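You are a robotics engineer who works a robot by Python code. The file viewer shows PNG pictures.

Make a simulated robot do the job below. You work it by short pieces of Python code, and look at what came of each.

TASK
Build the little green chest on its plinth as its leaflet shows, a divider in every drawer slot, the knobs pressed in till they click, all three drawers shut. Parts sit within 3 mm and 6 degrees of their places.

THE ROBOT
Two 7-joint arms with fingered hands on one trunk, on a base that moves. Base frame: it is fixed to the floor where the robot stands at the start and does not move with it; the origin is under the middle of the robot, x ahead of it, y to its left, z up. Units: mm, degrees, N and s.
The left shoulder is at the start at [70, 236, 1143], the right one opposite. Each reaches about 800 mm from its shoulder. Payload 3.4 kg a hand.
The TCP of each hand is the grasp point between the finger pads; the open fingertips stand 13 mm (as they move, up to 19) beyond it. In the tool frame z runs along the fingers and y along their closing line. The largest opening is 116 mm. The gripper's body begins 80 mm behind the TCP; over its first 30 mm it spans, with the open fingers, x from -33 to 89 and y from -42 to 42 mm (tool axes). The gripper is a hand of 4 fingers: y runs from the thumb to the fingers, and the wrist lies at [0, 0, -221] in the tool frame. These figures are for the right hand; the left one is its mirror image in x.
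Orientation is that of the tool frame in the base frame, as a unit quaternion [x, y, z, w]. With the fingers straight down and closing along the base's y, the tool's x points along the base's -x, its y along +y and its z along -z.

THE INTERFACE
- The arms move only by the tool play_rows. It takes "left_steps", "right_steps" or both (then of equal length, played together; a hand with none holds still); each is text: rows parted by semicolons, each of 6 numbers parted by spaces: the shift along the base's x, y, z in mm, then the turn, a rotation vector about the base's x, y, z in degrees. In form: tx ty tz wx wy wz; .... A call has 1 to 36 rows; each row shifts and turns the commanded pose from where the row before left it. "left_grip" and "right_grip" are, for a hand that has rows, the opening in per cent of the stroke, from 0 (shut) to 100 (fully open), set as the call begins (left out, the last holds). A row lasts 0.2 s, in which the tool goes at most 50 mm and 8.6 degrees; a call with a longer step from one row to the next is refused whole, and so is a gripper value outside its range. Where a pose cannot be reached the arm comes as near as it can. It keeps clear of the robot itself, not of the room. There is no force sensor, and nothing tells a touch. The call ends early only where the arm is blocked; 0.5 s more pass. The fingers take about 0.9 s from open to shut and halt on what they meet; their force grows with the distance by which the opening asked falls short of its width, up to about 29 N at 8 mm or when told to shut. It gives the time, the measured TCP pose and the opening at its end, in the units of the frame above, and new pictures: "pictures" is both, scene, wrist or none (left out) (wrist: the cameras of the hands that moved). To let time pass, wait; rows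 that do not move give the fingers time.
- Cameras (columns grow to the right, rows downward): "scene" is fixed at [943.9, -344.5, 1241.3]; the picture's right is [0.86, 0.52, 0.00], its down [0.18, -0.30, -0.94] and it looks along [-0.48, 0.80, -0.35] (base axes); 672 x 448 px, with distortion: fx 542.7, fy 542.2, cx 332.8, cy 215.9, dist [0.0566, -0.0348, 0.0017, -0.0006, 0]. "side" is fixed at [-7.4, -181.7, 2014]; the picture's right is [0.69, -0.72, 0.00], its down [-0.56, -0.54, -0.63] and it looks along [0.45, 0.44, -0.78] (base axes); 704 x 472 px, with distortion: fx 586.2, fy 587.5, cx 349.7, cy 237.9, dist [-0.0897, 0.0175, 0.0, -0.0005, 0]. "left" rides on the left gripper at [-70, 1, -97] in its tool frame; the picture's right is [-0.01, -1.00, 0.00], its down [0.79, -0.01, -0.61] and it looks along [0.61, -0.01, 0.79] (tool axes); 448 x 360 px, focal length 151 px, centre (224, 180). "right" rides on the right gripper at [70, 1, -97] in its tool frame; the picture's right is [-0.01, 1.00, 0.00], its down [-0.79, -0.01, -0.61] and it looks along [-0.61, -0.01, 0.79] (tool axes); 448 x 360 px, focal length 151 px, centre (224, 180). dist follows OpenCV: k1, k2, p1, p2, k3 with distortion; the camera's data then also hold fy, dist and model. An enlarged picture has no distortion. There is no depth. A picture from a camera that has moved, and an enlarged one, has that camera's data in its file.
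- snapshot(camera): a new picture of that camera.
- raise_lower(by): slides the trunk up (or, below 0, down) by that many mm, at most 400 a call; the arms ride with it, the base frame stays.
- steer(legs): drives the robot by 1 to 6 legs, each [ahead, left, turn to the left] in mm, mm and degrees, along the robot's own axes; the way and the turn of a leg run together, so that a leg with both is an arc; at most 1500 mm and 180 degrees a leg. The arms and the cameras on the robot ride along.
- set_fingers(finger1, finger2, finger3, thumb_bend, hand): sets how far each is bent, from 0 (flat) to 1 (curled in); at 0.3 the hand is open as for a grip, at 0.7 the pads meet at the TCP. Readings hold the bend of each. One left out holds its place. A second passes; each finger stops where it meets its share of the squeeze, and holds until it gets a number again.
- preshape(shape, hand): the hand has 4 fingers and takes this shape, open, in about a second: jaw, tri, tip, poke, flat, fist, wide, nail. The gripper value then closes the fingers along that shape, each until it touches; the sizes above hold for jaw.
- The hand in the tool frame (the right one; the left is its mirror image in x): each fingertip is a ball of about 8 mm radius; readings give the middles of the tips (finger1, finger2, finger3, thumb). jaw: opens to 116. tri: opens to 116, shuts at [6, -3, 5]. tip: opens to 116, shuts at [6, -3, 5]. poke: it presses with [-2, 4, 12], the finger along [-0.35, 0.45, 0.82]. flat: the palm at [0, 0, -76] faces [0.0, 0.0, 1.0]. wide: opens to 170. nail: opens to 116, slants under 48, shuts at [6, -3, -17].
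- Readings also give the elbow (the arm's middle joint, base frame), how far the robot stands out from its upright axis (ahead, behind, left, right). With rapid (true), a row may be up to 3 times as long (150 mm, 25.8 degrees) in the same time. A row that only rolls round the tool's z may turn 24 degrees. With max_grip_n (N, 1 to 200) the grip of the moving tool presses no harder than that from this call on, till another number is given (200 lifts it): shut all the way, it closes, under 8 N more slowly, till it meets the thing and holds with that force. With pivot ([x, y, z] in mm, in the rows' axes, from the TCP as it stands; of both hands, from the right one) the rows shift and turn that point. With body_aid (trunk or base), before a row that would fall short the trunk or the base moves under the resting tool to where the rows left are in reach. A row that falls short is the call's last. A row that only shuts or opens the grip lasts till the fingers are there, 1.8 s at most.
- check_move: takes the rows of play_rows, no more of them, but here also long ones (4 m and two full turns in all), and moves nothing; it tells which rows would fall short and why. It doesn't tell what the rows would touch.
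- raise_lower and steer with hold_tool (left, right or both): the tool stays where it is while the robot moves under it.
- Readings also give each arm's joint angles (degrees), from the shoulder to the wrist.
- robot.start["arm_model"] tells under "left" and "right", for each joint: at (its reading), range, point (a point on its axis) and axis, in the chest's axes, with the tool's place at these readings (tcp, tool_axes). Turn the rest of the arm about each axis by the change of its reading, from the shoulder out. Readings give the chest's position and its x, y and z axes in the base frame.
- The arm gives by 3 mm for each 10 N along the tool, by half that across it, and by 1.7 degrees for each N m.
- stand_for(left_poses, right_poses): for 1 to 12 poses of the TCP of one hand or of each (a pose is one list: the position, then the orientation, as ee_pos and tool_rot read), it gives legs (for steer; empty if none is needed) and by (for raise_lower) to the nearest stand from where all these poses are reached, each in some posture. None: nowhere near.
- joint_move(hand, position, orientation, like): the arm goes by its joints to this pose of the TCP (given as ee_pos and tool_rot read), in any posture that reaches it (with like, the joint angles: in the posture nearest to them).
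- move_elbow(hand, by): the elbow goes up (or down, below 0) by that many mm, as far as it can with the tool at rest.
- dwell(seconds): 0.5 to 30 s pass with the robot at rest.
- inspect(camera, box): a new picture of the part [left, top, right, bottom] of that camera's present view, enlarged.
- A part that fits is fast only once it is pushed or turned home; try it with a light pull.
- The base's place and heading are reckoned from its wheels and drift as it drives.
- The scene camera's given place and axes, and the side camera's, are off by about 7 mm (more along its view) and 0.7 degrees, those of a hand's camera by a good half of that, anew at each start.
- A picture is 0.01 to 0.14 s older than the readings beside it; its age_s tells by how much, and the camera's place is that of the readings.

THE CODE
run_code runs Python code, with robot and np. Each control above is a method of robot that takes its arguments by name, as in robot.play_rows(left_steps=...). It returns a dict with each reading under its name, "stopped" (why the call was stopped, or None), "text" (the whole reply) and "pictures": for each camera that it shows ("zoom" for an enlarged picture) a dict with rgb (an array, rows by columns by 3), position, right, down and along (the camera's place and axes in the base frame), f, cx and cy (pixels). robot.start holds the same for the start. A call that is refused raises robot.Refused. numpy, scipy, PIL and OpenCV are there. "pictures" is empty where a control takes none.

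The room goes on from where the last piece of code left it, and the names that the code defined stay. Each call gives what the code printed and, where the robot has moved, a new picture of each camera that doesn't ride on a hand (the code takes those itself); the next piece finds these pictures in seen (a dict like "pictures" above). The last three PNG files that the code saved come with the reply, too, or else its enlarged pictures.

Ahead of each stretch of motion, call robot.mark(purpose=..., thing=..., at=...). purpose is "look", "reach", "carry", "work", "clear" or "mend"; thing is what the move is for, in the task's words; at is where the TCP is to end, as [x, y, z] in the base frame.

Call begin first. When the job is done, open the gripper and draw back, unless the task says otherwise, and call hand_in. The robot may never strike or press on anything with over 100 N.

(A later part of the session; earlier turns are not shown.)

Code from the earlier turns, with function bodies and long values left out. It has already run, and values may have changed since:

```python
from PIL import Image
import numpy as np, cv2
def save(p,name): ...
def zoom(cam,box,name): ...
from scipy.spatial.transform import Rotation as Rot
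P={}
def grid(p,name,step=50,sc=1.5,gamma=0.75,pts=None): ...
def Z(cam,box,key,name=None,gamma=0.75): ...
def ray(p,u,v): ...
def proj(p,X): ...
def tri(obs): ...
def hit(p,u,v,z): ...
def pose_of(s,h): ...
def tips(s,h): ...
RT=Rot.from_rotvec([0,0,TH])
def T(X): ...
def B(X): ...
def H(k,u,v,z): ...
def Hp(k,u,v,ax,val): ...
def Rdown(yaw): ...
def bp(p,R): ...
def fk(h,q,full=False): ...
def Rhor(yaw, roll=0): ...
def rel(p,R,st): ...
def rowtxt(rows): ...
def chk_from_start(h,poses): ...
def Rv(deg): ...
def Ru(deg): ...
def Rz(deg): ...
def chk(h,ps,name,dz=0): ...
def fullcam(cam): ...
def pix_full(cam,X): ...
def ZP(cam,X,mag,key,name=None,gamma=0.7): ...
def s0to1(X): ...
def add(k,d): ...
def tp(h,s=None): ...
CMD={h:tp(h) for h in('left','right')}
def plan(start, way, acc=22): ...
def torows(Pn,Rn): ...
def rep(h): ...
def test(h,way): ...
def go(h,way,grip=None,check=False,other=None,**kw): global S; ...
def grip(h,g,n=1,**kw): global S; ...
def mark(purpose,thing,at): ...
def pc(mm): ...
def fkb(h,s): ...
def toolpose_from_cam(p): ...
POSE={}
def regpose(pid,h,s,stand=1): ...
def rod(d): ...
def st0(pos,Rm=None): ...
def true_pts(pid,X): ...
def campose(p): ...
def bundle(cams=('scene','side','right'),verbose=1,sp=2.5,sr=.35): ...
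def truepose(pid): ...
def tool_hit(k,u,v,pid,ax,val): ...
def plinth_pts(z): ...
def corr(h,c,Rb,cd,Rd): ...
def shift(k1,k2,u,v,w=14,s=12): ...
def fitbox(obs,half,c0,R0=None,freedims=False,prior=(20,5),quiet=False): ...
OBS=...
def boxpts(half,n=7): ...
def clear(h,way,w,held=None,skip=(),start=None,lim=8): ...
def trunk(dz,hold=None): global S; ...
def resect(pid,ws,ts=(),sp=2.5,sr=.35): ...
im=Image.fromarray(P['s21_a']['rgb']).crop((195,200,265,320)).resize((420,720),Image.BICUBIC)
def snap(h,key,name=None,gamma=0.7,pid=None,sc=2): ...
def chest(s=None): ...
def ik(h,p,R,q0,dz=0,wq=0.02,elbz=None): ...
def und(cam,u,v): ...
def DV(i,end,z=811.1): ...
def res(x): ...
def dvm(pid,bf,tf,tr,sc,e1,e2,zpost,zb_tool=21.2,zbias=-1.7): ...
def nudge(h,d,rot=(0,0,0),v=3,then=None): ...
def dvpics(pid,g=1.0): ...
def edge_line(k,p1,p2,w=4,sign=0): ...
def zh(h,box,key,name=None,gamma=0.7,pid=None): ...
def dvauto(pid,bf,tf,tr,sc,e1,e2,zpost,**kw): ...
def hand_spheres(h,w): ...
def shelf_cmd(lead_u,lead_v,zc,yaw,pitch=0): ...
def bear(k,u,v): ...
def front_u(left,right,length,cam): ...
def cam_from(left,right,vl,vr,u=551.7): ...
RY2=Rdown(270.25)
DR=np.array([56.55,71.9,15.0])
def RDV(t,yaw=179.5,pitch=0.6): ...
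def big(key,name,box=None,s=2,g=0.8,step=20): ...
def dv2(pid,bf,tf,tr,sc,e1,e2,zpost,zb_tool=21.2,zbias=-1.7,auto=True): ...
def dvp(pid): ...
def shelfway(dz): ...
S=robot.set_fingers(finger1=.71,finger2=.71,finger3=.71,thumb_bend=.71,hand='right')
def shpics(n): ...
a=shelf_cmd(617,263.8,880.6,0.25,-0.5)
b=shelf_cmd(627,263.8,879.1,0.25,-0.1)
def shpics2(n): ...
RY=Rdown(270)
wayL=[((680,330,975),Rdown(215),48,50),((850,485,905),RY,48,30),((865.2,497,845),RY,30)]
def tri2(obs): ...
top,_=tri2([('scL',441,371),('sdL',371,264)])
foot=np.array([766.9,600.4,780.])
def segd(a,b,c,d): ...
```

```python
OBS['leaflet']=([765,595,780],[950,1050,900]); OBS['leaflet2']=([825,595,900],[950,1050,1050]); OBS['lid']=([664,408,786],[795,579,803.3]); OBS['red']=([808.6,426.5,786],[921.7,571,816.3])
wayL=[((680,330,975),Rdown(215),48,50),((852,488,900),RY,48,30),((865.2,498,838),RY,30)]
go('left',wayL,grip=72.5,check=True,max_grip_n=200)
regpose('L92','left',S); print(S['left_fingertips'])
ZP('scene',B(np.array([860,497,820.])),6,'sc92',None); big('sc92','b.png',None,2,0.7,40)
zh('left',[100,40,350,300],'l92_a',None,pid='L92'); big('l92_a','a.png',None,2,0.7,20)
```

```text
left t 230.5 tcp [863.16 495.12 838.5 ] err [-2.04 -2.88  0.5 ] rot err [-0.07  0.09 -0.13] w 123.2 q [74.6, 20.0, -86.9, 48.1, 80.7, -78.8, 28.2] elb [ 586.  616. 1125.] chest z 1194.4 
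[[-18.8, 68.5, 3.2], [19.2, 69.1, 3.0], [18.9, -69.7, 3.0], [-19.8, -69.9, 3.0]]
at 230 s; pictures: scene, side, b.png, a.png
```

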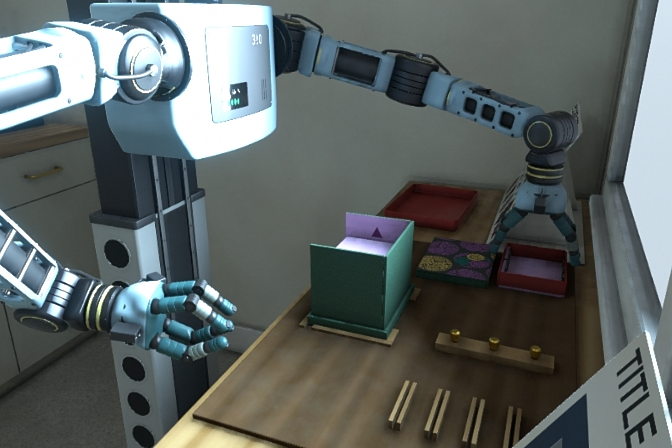

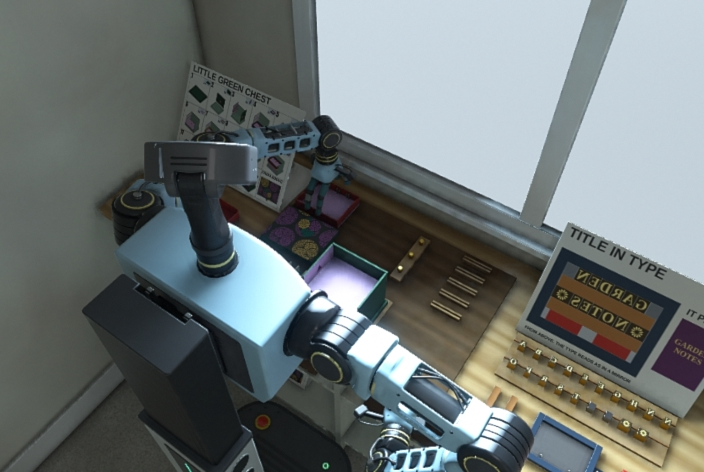

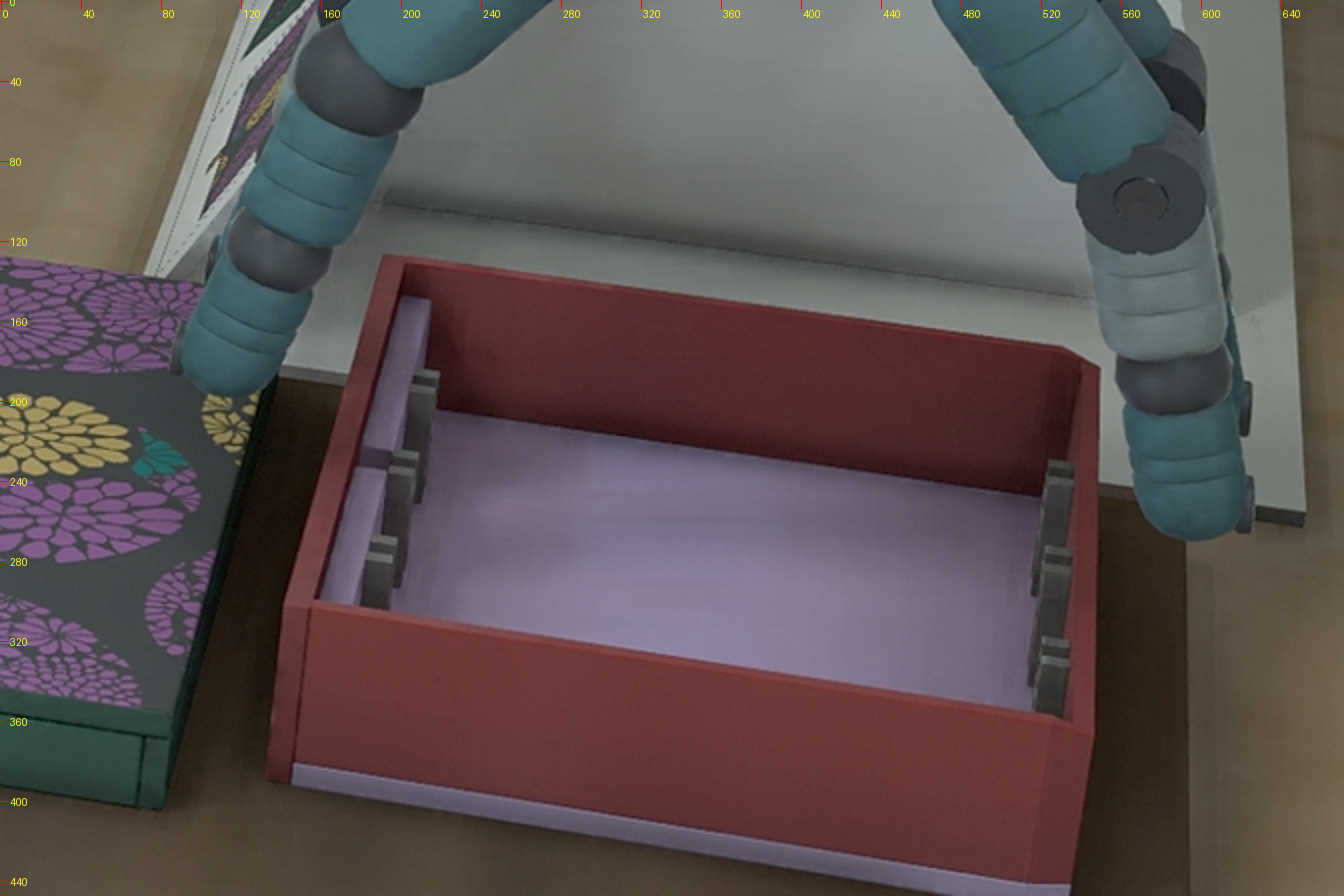

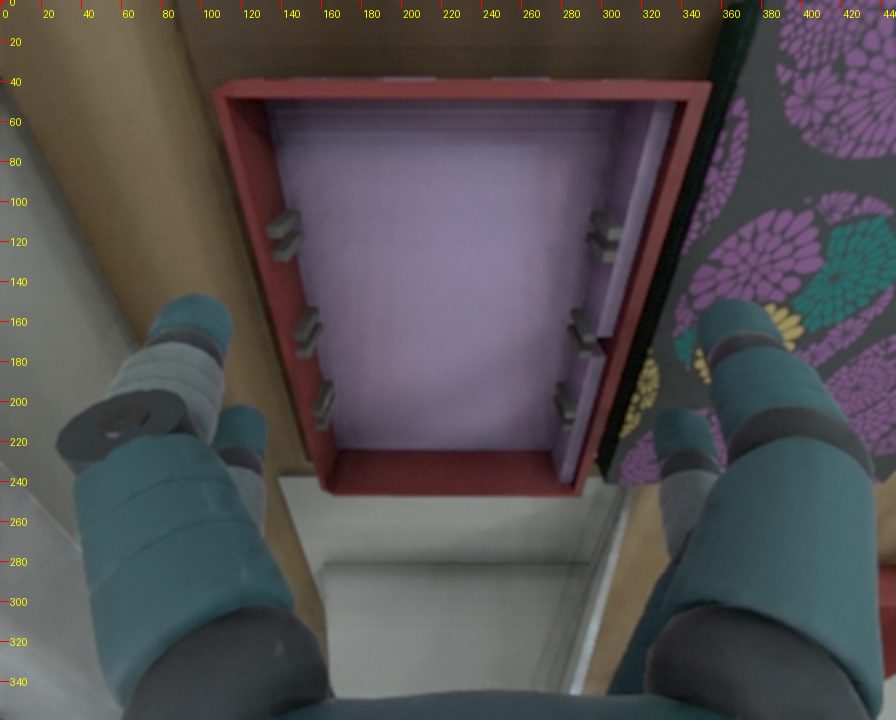

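```python
ws=[('l92_a',355,41,B(np.array([809,427.2,816.3]))),('l92_a',290,247,B(np.array([808.6,570.8,816.3]))),('l92_a',105.5,46,B(np.array([921.6,431.5,816.3]))),('l92_a',116,39.5,B(np.array([915.5,426.8,816.3]))),('l92_a',160,244.5,B(np.array([921.4,565.5,816.3])))]
resect('L92',ws)
p,R=truepose('L92'); print(p,np.degrees((R*RY.inv()).as_rotvec()))
tt=[p+R.apply(t) for t in S['left_fingertips']]; print(np.round(tt,1))
for uv in ((114.5,173),(594,243)): print(Hp('sc92',*uv,1,p[1]-19))
print([proj('sc92',B(t)).round(0) for t in tt])
```

```text
L92 [ 1.21  3.17 -2.74  0.18  0.11  0.03] [[-0.4, -0.1], [1.1, 0.6], [0.3, 5.2], [0.1, -1.0], [-1.4, -0.9]]
[864.37 498.29 835.76] [ 0.1  0.2 -0.1]
[[932.8 479.4 832.3]
 [933.5 517.4 832.6]
 [794.7 517.3 833. ]
 [794.4 478.6 833. ]]
[792.98 479.29 834.41]
[932.24 479.29 834.14]
[array([595., 249.]), array([597., 200.]), array([134., 133.]), array([119., 179.])]
at 230 s; pictures: none, as the robot has not moved
```

```python
go('left',[((868.6,498.3,828),RY,10,3),((869.4,498.3,816.3),RY,7)],check=True)
regpose('L93','left',S)
ZP('scene',B(np.array([860,497,820.])),6,'sc93',None); big('sc93','b.png',None,2,0.7,40)
```

```text
left t 231.5 tcp [868.76 497.75 816.4 ] err [-0.64 -0.55  0.1 ] rot err [-0.06  0.25 -0.13] w 123.2 q [73.4, 16.8, -87.0, 41.9, 80.8, -77.0, 25.2] elb [ 589.  601. 1111.] chest z 1187.1
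at 232 s; pictures: scene, side, b.png
```

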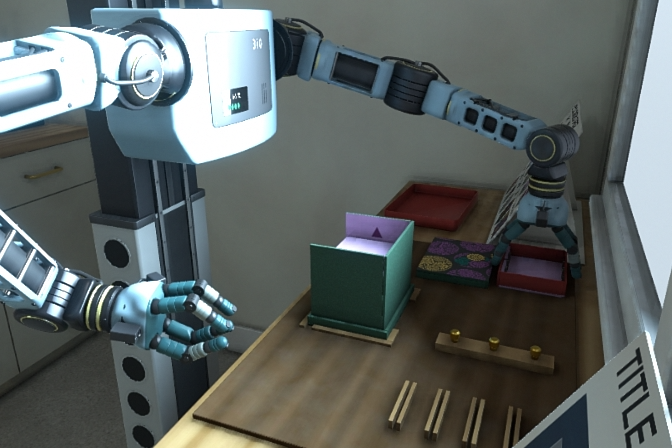

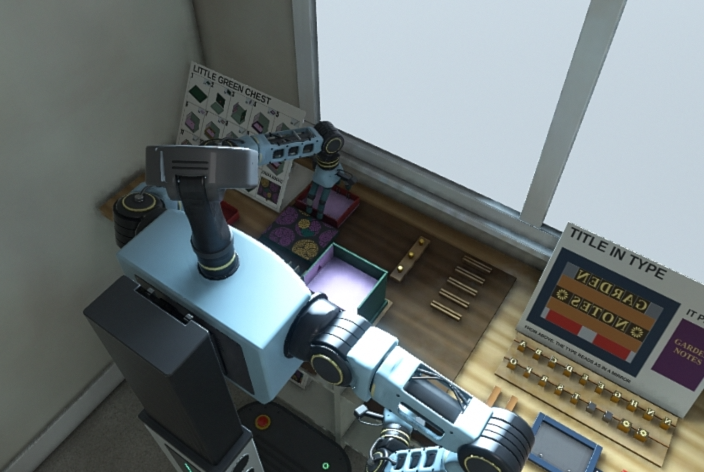

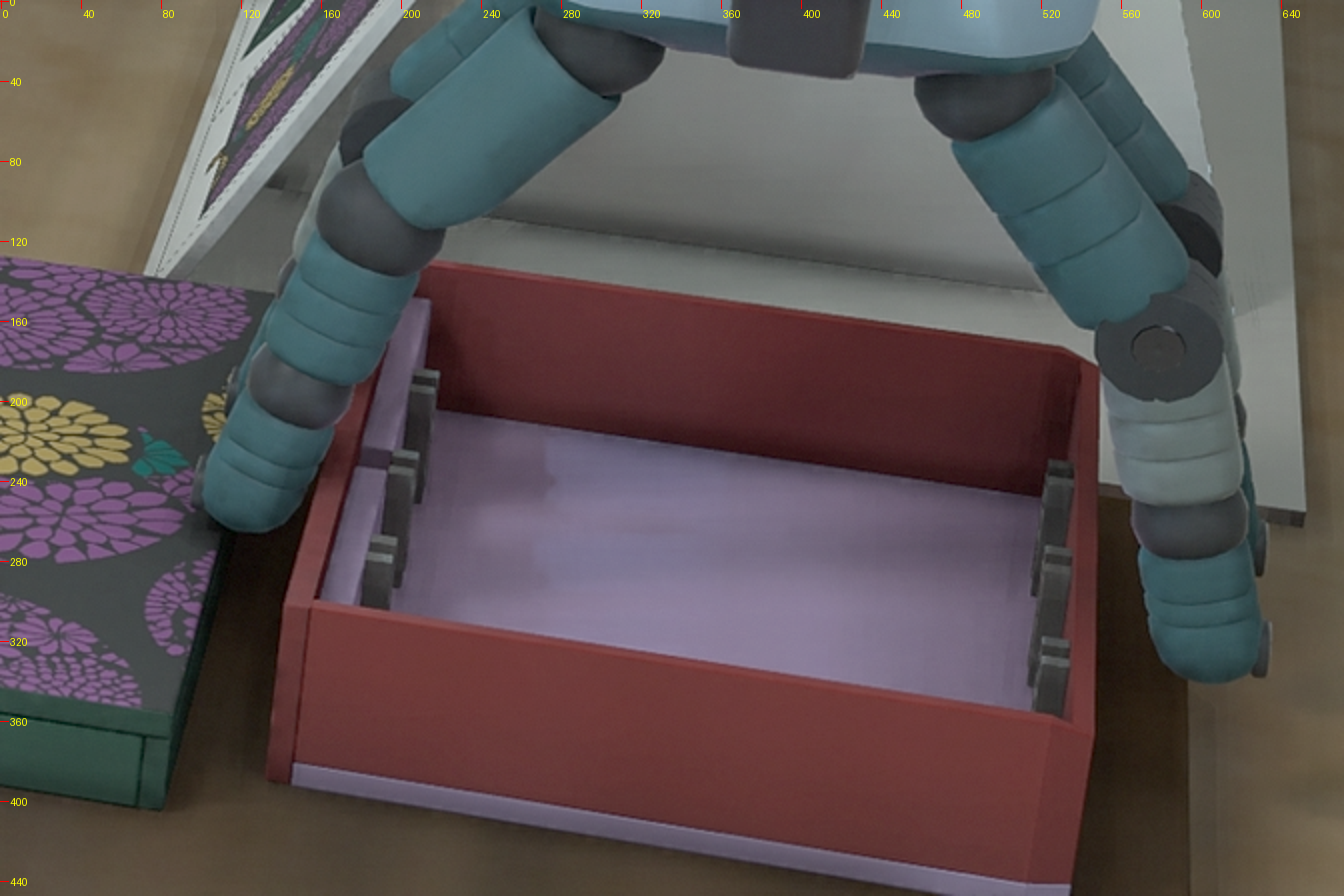

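```python
for uv in ((126.5,241.5),(602,314)): print(Hp('sc93',*uv,1,480))
zh('left',[100,20,350,300],'l93_a',None,pid='L93'); big('l93_a','a.png',None,2,0.7,20)
```

```text
[798.72 480.   811.39]
[937.57 480.   811.21]
at 232 s; pictures: a.png
```

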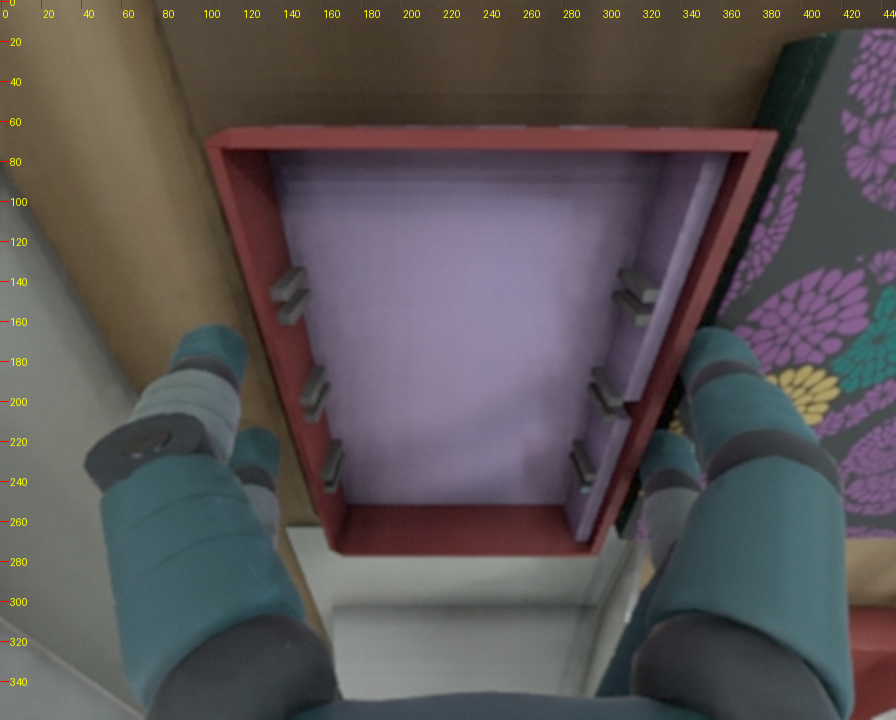

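```python
grip('left',0,n=2,max_grip_n=16)
regpose('L94','left',S)
ZP('scene',B(np.array([860,497,820.])),6,'sc94',None); big('sc94','b.png',None,2,0.7,40)
OBS.pop('red',None)
p0=CMD['left'][0]; heldR=(np.array([868.2,498.7,801.4]),Rot.identity(),DR)
off=p0-heldR[0]; print(off)
wayD=[(p0+[0,0,22],RY,14,8),(p0+[-12,-5,110],RY,45,45),((680,400,985),RY,48,60),((480,290,988),RY,48,40),((470,263,945),RY,36,20),((472,263,905),RY,25,8),((486,262.6,897),RY,12)]
clear('left',wayD,113,held=heldR,lim=20); test('left',wayD)
test('left',wayD+[((583,262.6,896),RY,30),((583,262.6,935),RY,30),((443,262.6,935),RY,40),((443,262.6,900),RY,30),((478,262.6,900),RY,30)])
```

```text
left t 232.9 tcp [867.56 497.84 817.9 ] err [-1.84 -0.46  1.6 ] rot err [ 0.01  0.16 -0.06] w 111.0 q [73.5, 16.9, -87.1, 42.0, 80.7, -77.1, 25.3] elb [ 586.  597. 1112.] chest z 1188.0 
tips [[-19.4, 60.3, 6.4], [18.5, 59.9, 5.9], [18.7, -62.3, 6.2], [-18.2, -60.9, 5.3]] bend [0.34, 0.34, 0.33, 0.32]
[ 1.2 -0.4 14.9]
18 rows; close: ['hand-mat 16.5 @0%', 'hand-lid 4.4 @0%', 'hand-yellowIn 4.0 @100%', 'held-mat -0.1 @0%', 'held-table 6.4 @0%', 'held-back 18.1 @41%', 'held-sideL 10.6 @100%', 'held-runL2 10.4 @100%', 'held-lid 16.4 @7%', 'held-sideR 10.4 @100%', 'held-runR2 10.4 @100%', 'held-yellowIn 11.6 @100%']
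18 rows
every row is in reach
28 rows
every row is in reach
at 233 s; pictures: scene, side, b.png
```

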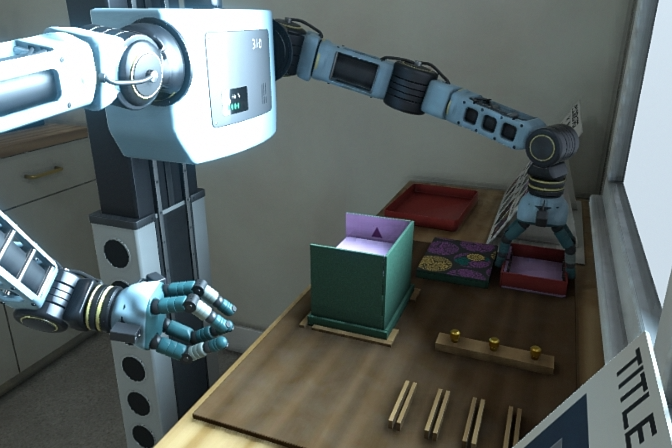

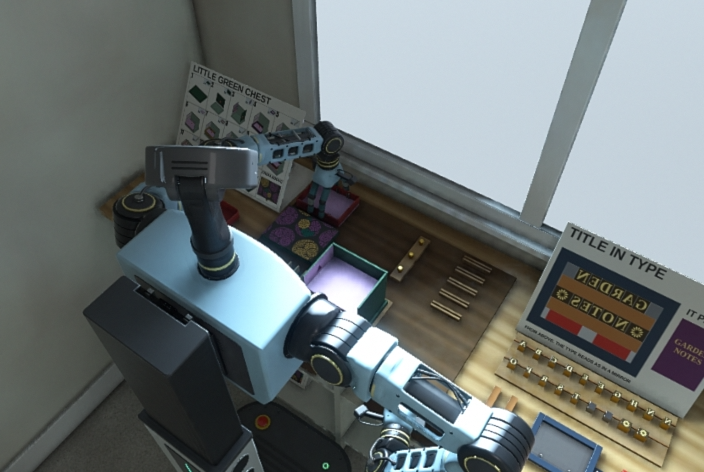

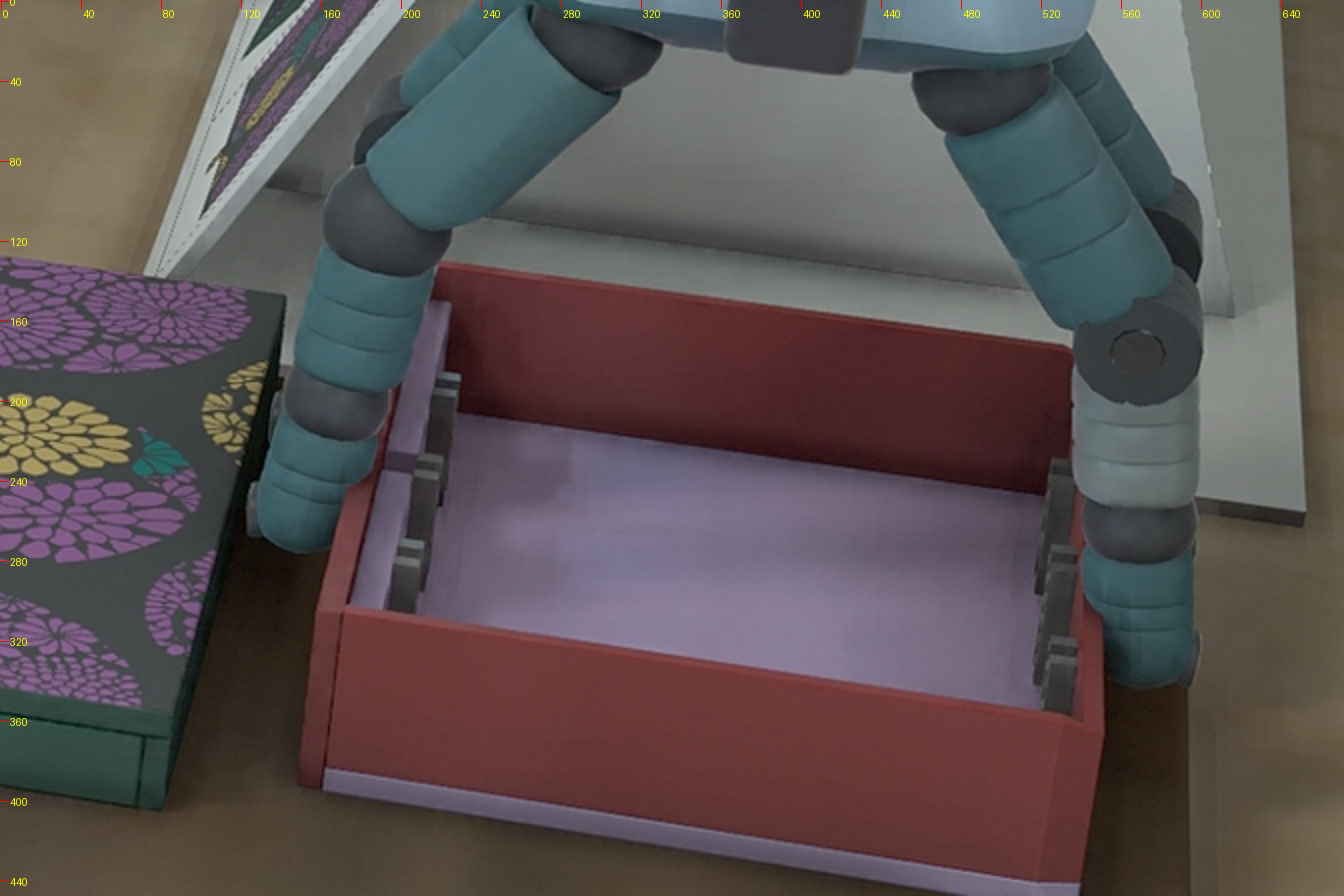

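```python
ZP('scene',B(np.array([860,497,820.])),6,'sc94b',None)
for uv in ((150,385),(165,305),(200,290),(300,405),(520,425),(540,365),(526,330),(400,160),(80,360),(650,255)):
    print(uv,shift('sc93','sc94',*uv),shift('sc94','sc94b',*uv)[0])
a=P['sc93']['rgb'].astype(float); b=P['sc94b']['rgb'].astype(float)
im=np.stack([a.mean(2),b.mean(2),b.mean(2)],-1); Image.fromarray((255*(im/255)**.6).astype(np.uint8)).resize((1344,896),Image.BICUBIC).save('b.png')
zh('left',[100,20,350,300],'l94_a',None,pid='L94'); big('l94_a','a.png',None,2,0.7,20)
print(P['sc93']['f'],P['sc94']['f'],P['sc93']['cx'],P['sc94']['cx'])
```

```text
Traceback (most recent call last):
  File "code195", line 3, in <module>
    print(uv,shift('sc93','sc94',*uv),shift('sc94','sc94b',*uv)[0])
             ~~~~~^^^^^^^^^^^^^^^^^^^
  File "code49", line 8, in shift
    return np.array([i-s+f(m[j,i-1],m[j,i],m[j,i+1]),j-s+f(m[j-1,i],m[j,i],m[j+1,i])]),m.max()
                                           ~^^^^^^^
IndexError: index 25 is out of bounds for axis 1 with size 25
at 233 s; pictures: 694_zoom.png
```

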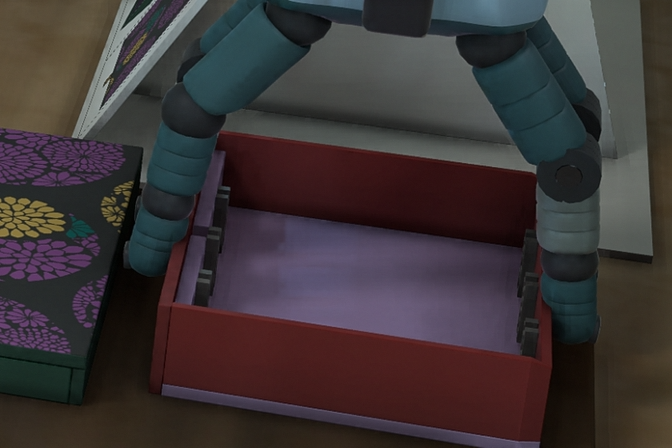

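```python
a=P['sc93']['rgb'].astype(float); b=P['sc94b']['rgb'].astype(float)
im=np.stack([a.mean(2),b.mean(2),b.mean(2)],-1); Image.fromarray((255*(im/255)**.6).astype(np.uint8)).resize((1344,896),Image.BICUBIC).save('b.png')
zh('left',[100,20,350,300],'l94_a',None,pid='L94'); big('l94_a','a.png',None,2,0.7,20)
print(P['sc93']['f'],P['sc94']['f'],P['sc93']['cx'],P['sc94']['cx'])
for k,a_,b_ in (('sc93',(143,300),(547,367)),('sc94',(159,303),(552,367))): print(H(k,*a_,816.3),H(k,*b_,816.3))
print([ (k,POSE[k]['s']['left_width'],POSE[k]['s']['left_fingertips']) for k in ('L60','L61','L62') if k in POSE])
```

```text
3250.7 3250.7 -841.7 -841.7
[809.18 428.31 816.3 ] [922.03 426.   816.3 ]
[813.87 427.97 816.3 ] [923.36 426.52 816.3 ]
[('L60', 131.0, [[-18.6, 74.5, 0.1], [18.8, 73.7, 0.4], [19.4, -74.2, -0.2], [-18.9, -74.2, 0.2]]), ('L61', 110.8, [[-18.9, 66.1, 3.7], [19.1, 65.0, 4.2], [19.1, -62.9, 4.6], [-19.2, -61.3, 4.5]]), ('L62', 110.3, [[-19.3, 64.3, 5.1], [18.0, 62.5, 4.7], [19.4, -61.2, 5.8], [-19.0, -59.5, 5.9]])]
at 233 s; pictures: b.png, a.png
```

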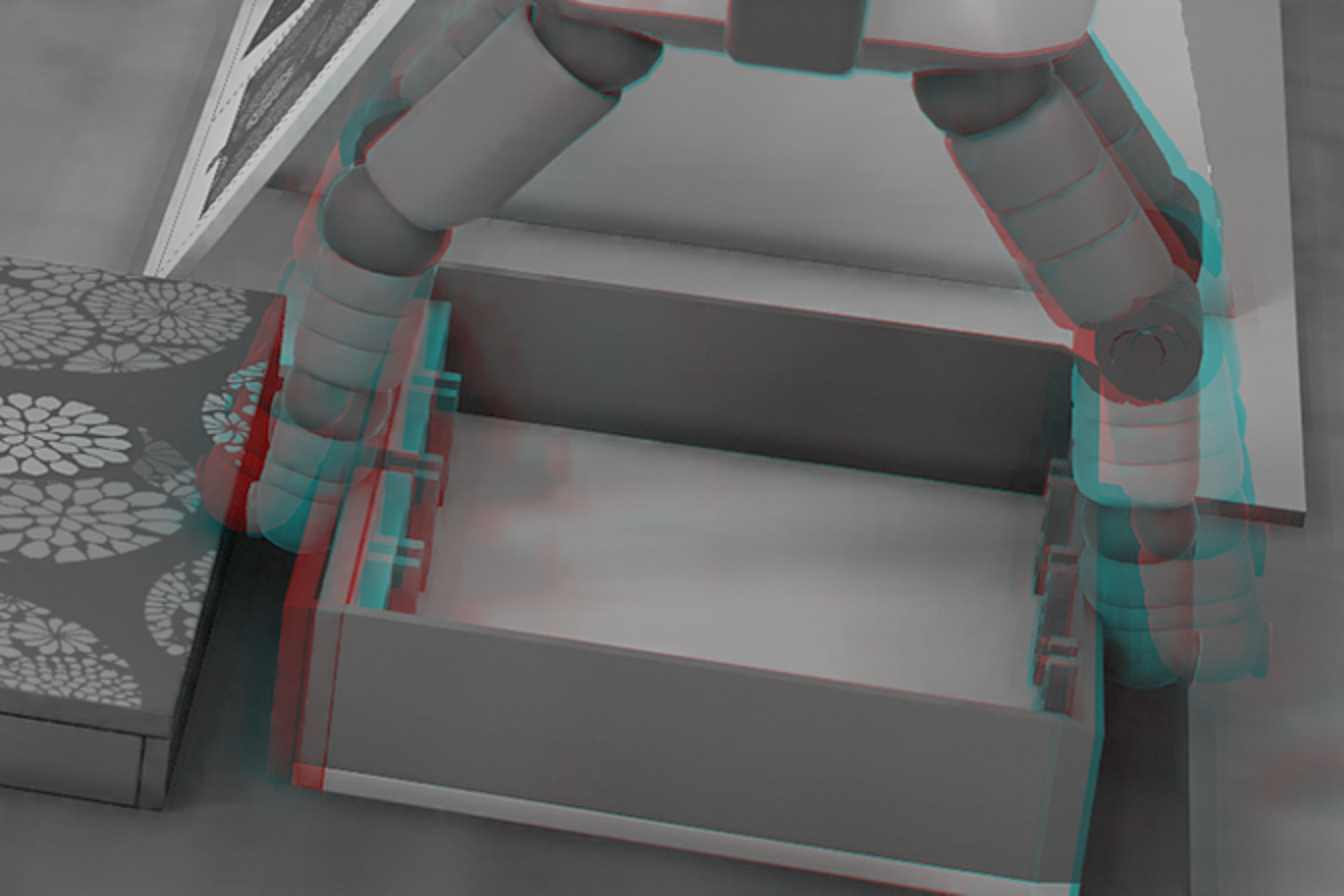

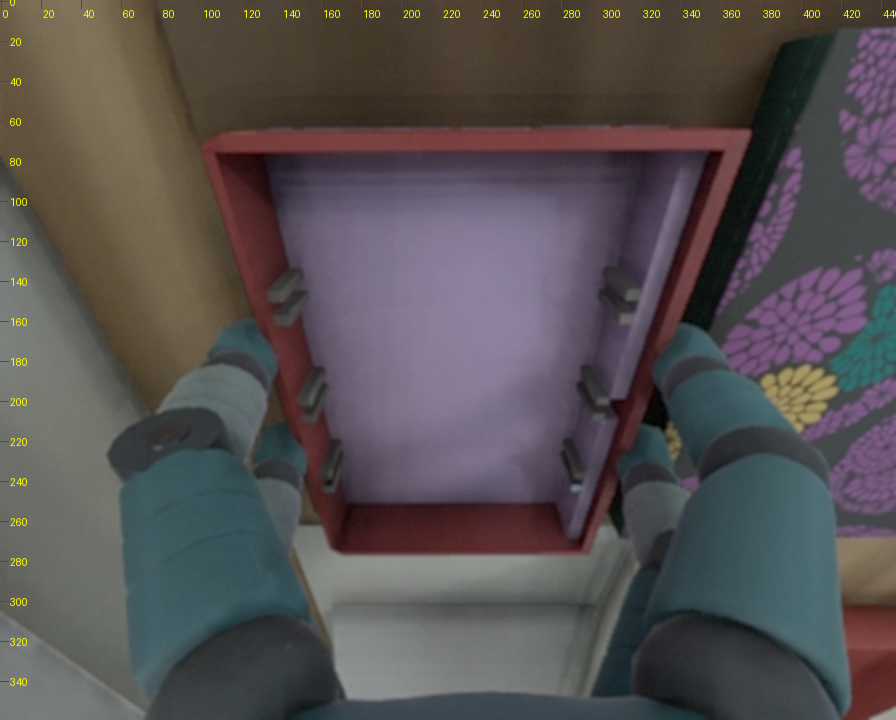

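```python
S=robot.play_rows(left_steps='0 0 0 0 0 0',max_grip_n=7); rep('left'); print(S['left_fingertips'],S['left_bend'])
regpose('L95','left',S)
ZP('scene',B(np.array([860,497,820.])),6,'sc95',None); big('sc95','b.png',None,2,0.7,40)
zh('left',[100,20,350,300],'l95_a',None,pid='L95'); big('l95_a','a.png',None,2,0.7,20)
```

```text
left t 233.7 tcp [867.84 497.7  817.8 ] err [-1.56 -0.6   1.5 ] rot err [-0.   -0.   -0.06] w 111.7 q [73.5, 16.9, -87.1, 42.1, 80.6, -77.0, 25.4] elb [ 586.  597. 1112.] chest z 1188.0 
[[-18.5, 60.6, 6.0], [18.5, 59.9, 5.9], [18.8, -62.2, 4.5], [-19.0, -62.8, 5.7]] [0.33, 0.34, 0.32, 0.32]
at 234 s; pictures: scene, side, b.png, a.png
```

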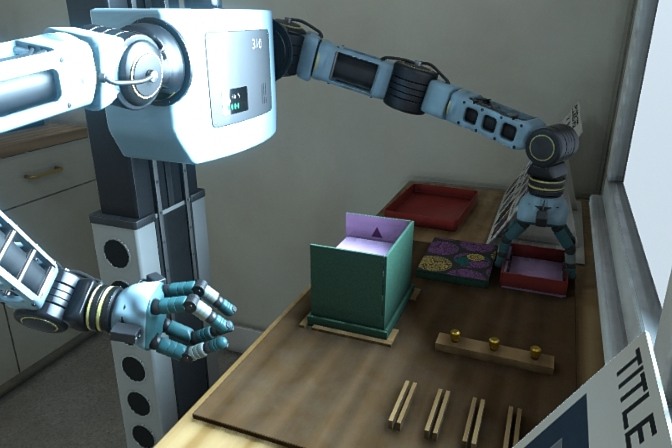

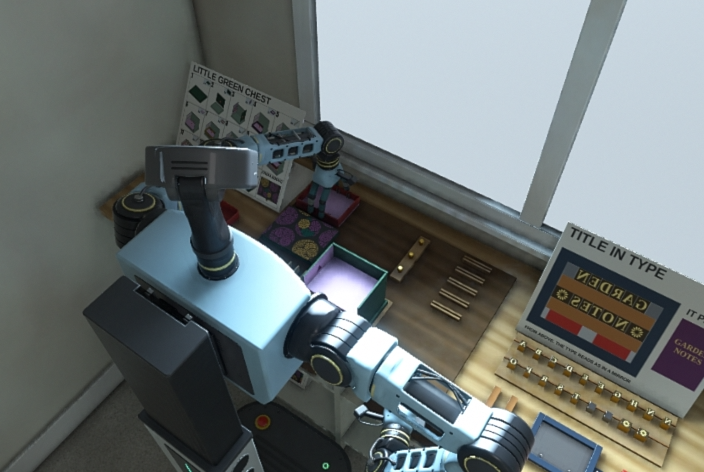

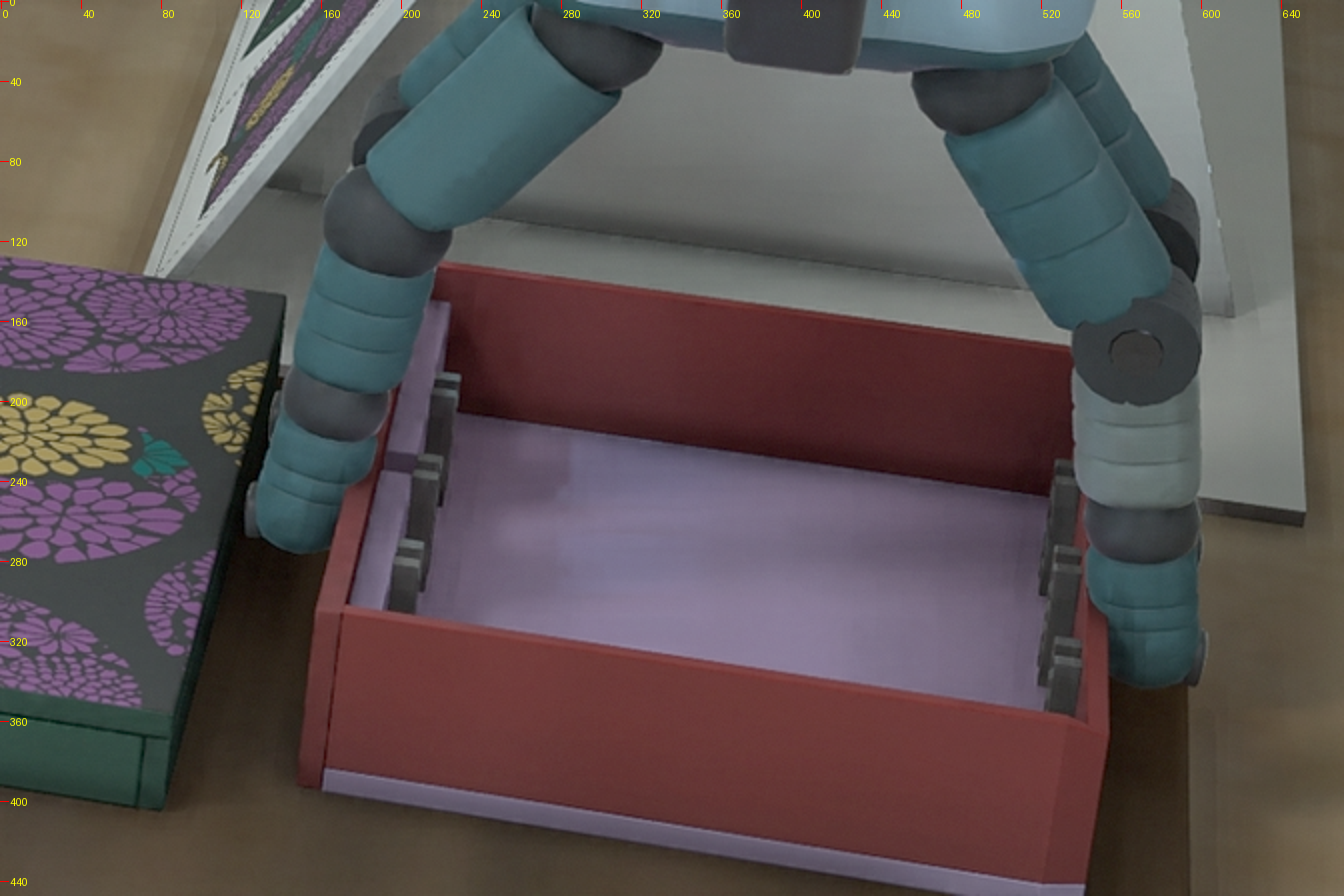

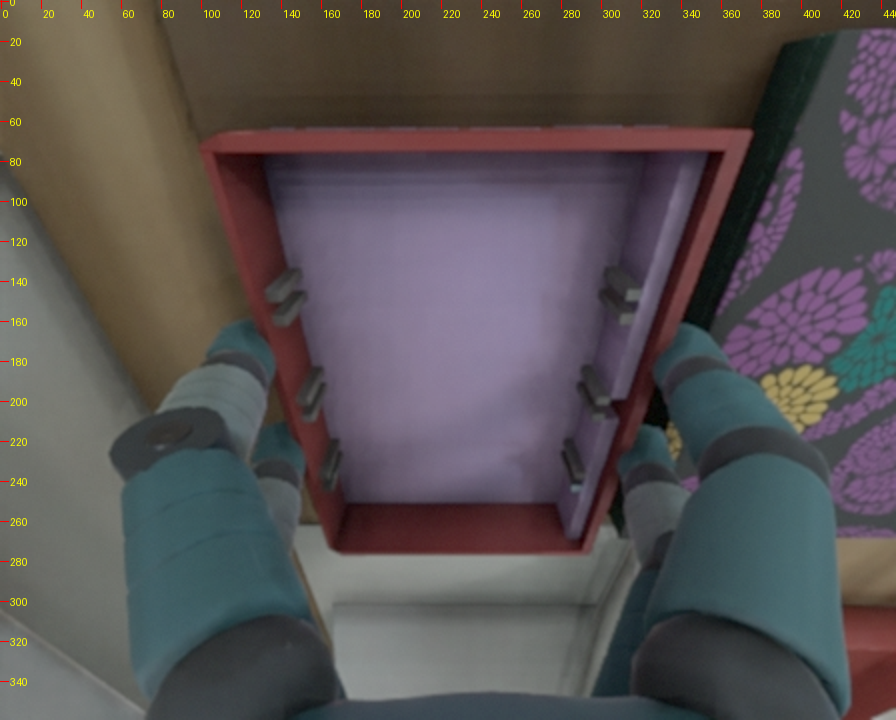

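```python
heldR=(np.array([868.8,498.7,799.9]),Rot.identity(),DR)
RY2=Rdown(270.25)
wayD=[(p0+[0,0,22],RY,14,8),(p0+[-12,-5,120],RY,45,45),((690,410,993),RY,48,60),((482,295,993),RY,45,36),((470,264,955),RY2,32,18),((472,263,920),RY2,22,8),((484,262.6,913.5),RY2,12)]
clear('left',wayD,113,held=heldR,lim=22)
mark('carry','red drawer',(583,262.6,912))
if test('left',wayD+[((583,262.6,912),RY,30),((583,262.6,950),RY,30),((443,262.6,950),RY,40),((443,262.6,900),RY,30),((478,262.6,900),RY,30)]):
    go('left',wayD,check=True)
    regpose('L96','left',S); print(S['left_fingertips'])
    ZP('scene',B(np.array([520,262,895.])),4,'s96_a',None); big('s96_a','b.png',None,2,0.7,40)
    zh('left',[40,20,400,300],'l96_a',None,pid='L96'); big('l96_a','a.png',None,2,0.7,20)
```

```text
18 rows; close: ['hand-mat 16.5 @0%', 'hand-lid 4.4 @0%', 'hand-yellowIn 20.5 @100%', 'held-mat -1.6 @0%', 'held-table 4.9 @0%', 'held-sideL 12.3 @100%', 'held-runL2 13.3 @100%', 'held-lid 17.0 @8%', 'held-sideR 11.5 @100%', 'held-runR2 12.8 @100%', 'held-yellowIn 12.9 @100%']
29 rows
every row is in reach
left t 237.8 tcp [483.07 260.05 911.9 ] err [-0.93 -2.55 -1.6 ] rot err [ 0.01  0.16 -0.38] w 112.5 q [81.3, 5.1, -95.3, 123.4, 79.4, -89.7, 118.2] elb [ 602.  545. 1142.] chest z 1185.2 
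[[-18.5, 60.6, 6.0], [18.5, 59.9, 5.9], [19.0, -63.6, 5.1], [-19.0, -62.8, 5.7]]
at 238 s; pictures: scene, side, b.png, a.png
```

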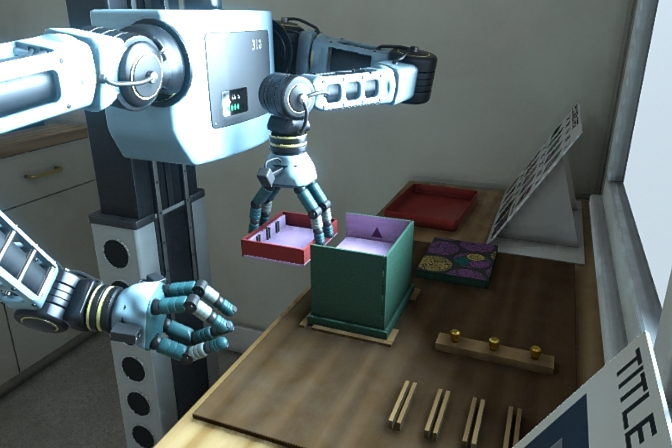

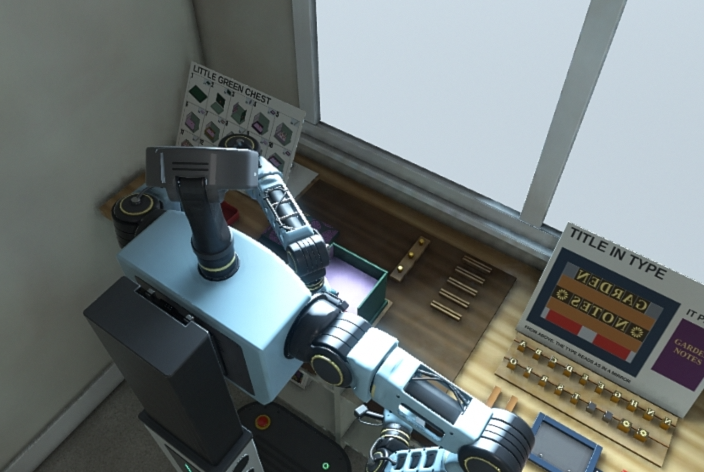

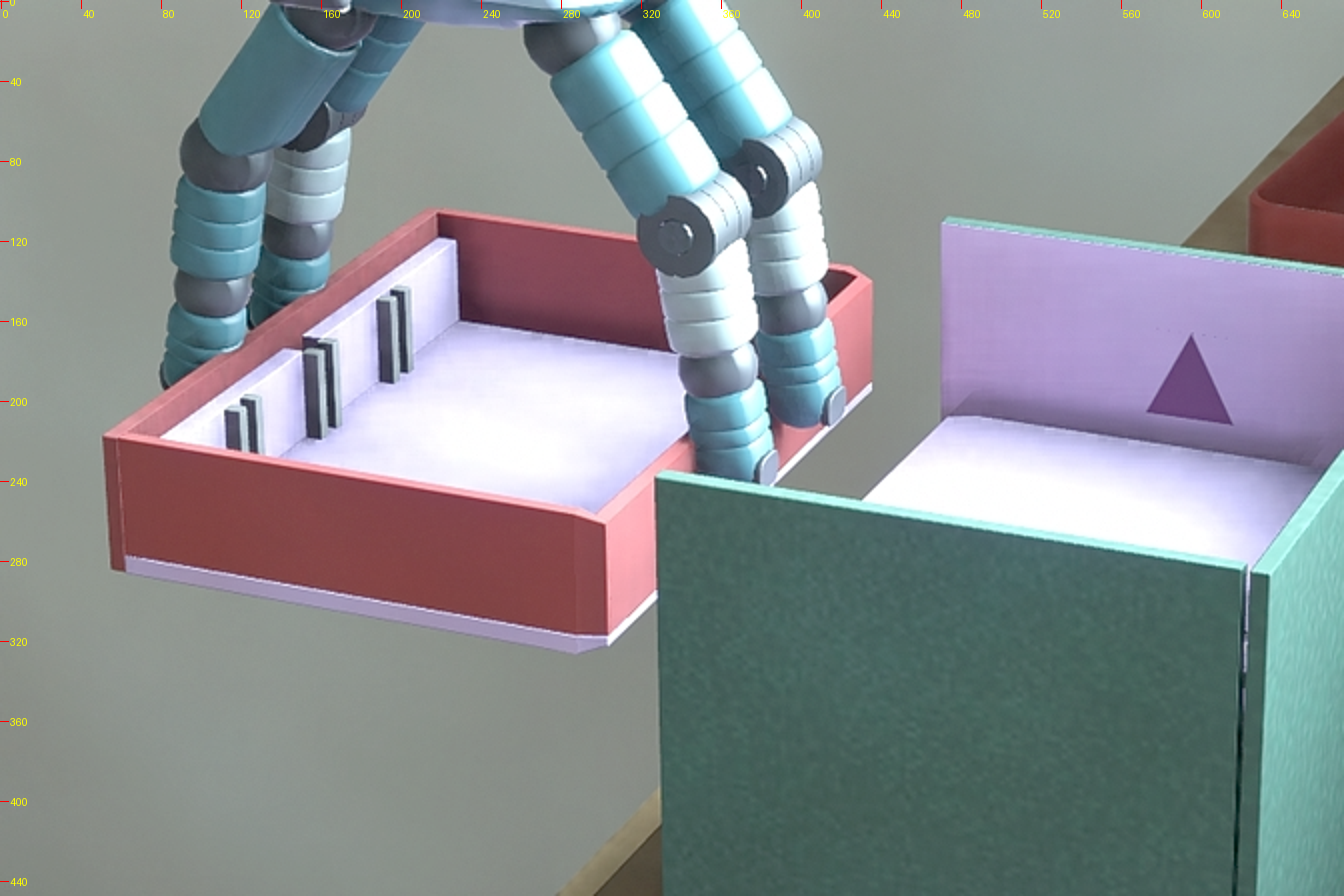

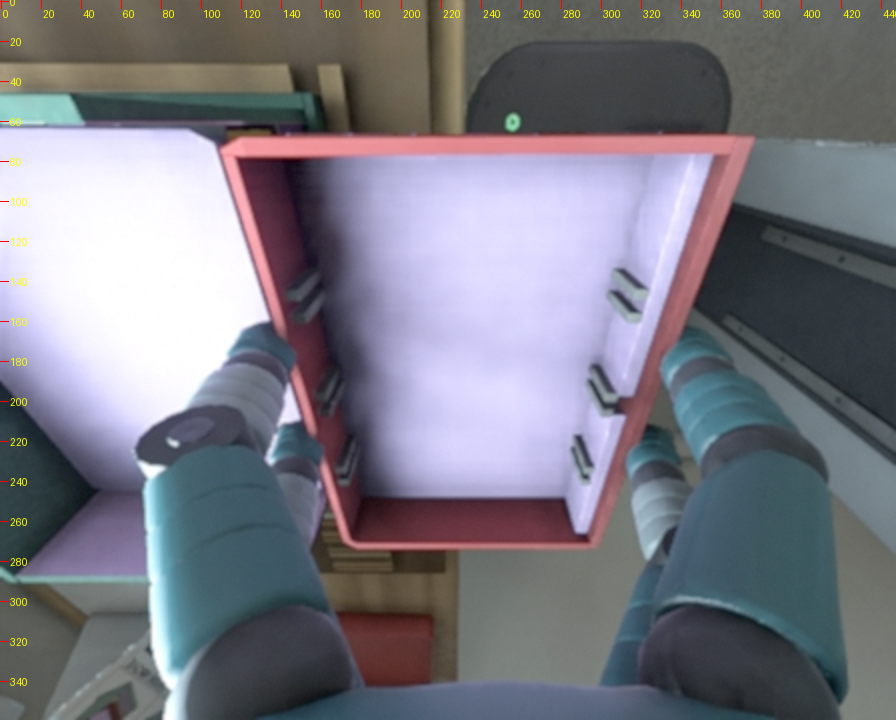

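```python
k='s96_a'; l='l96_a'
ob=[(k,51.5,217.5,(-1,-1,1)),(k,56,285,(-1,-1,-1)),(k,215,104,(-1,1,1)),(k,290,254,(None,-1,1)),(k,288,326,(None,-1,-1)),(k,303,260,(1,None,1)),(k,436,140,(1,None,1)),(k,305,322,(1,None,-1)),(k,436,194,(1,None,-1)),(k,424,132,(None,1,1))]
DRs=(55.3,71.9,15)
c1,R1,_=fitbox(ob,DRs,(484,263,896),prior=(20,5))
ob2=[(l,120,68,(None,-1,1)),(l,376.5,67,(-1,-1,1)),(l,298,273,(-1,1,1)),(l,176,274,(None,1,1)),(l,109,73,(1,None,1)),(l,170,269,(1,None,1))]
c2,R2,_=fitbox(ob2,DRs,(484,263,896),prior=(20,5))
print('shelf right edge',H(l,5,62.5,880),H(l,92,63.5,880),'left wall top',H(l,10,288,924.5),H(l,72,288.5,924.5))
zh('left',[40,40,220,110],'l96_b',None,pid='L96'); big('l96_b','a.png',None,3,0.7,20)
zh('right',[150,40,330,200],'r96_b',None); big('r96_b','c.png',None,2,0.7,20)
```

```text
centre [482.11 262.26 897.72] rot [0.11 0.04 0.29] dims [110.6 143.8  30. ] res [[0, 0], [0, 0], [0, 0], [-2, 0], [1, 0], [4, 0], [3, 0], [-2, 0], [-4, 0], [0, 0]]
centre [481.24 260.93 898.28] rot [ 0.31 -0.17  0.25] dims [110.6 143.8  30. ] res [[0, 0], [0, 0], [1, 0], [0, 0], [0, 0], [0, 0]]
shelf right edge [608.45 187.62 880.  ] [561.48 187.88 880.  ] left wall top [667.62 336.9  924.5 ] [616.94 337.77 924.5 ]
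at 238 s; pictures: a.png, c.png
```

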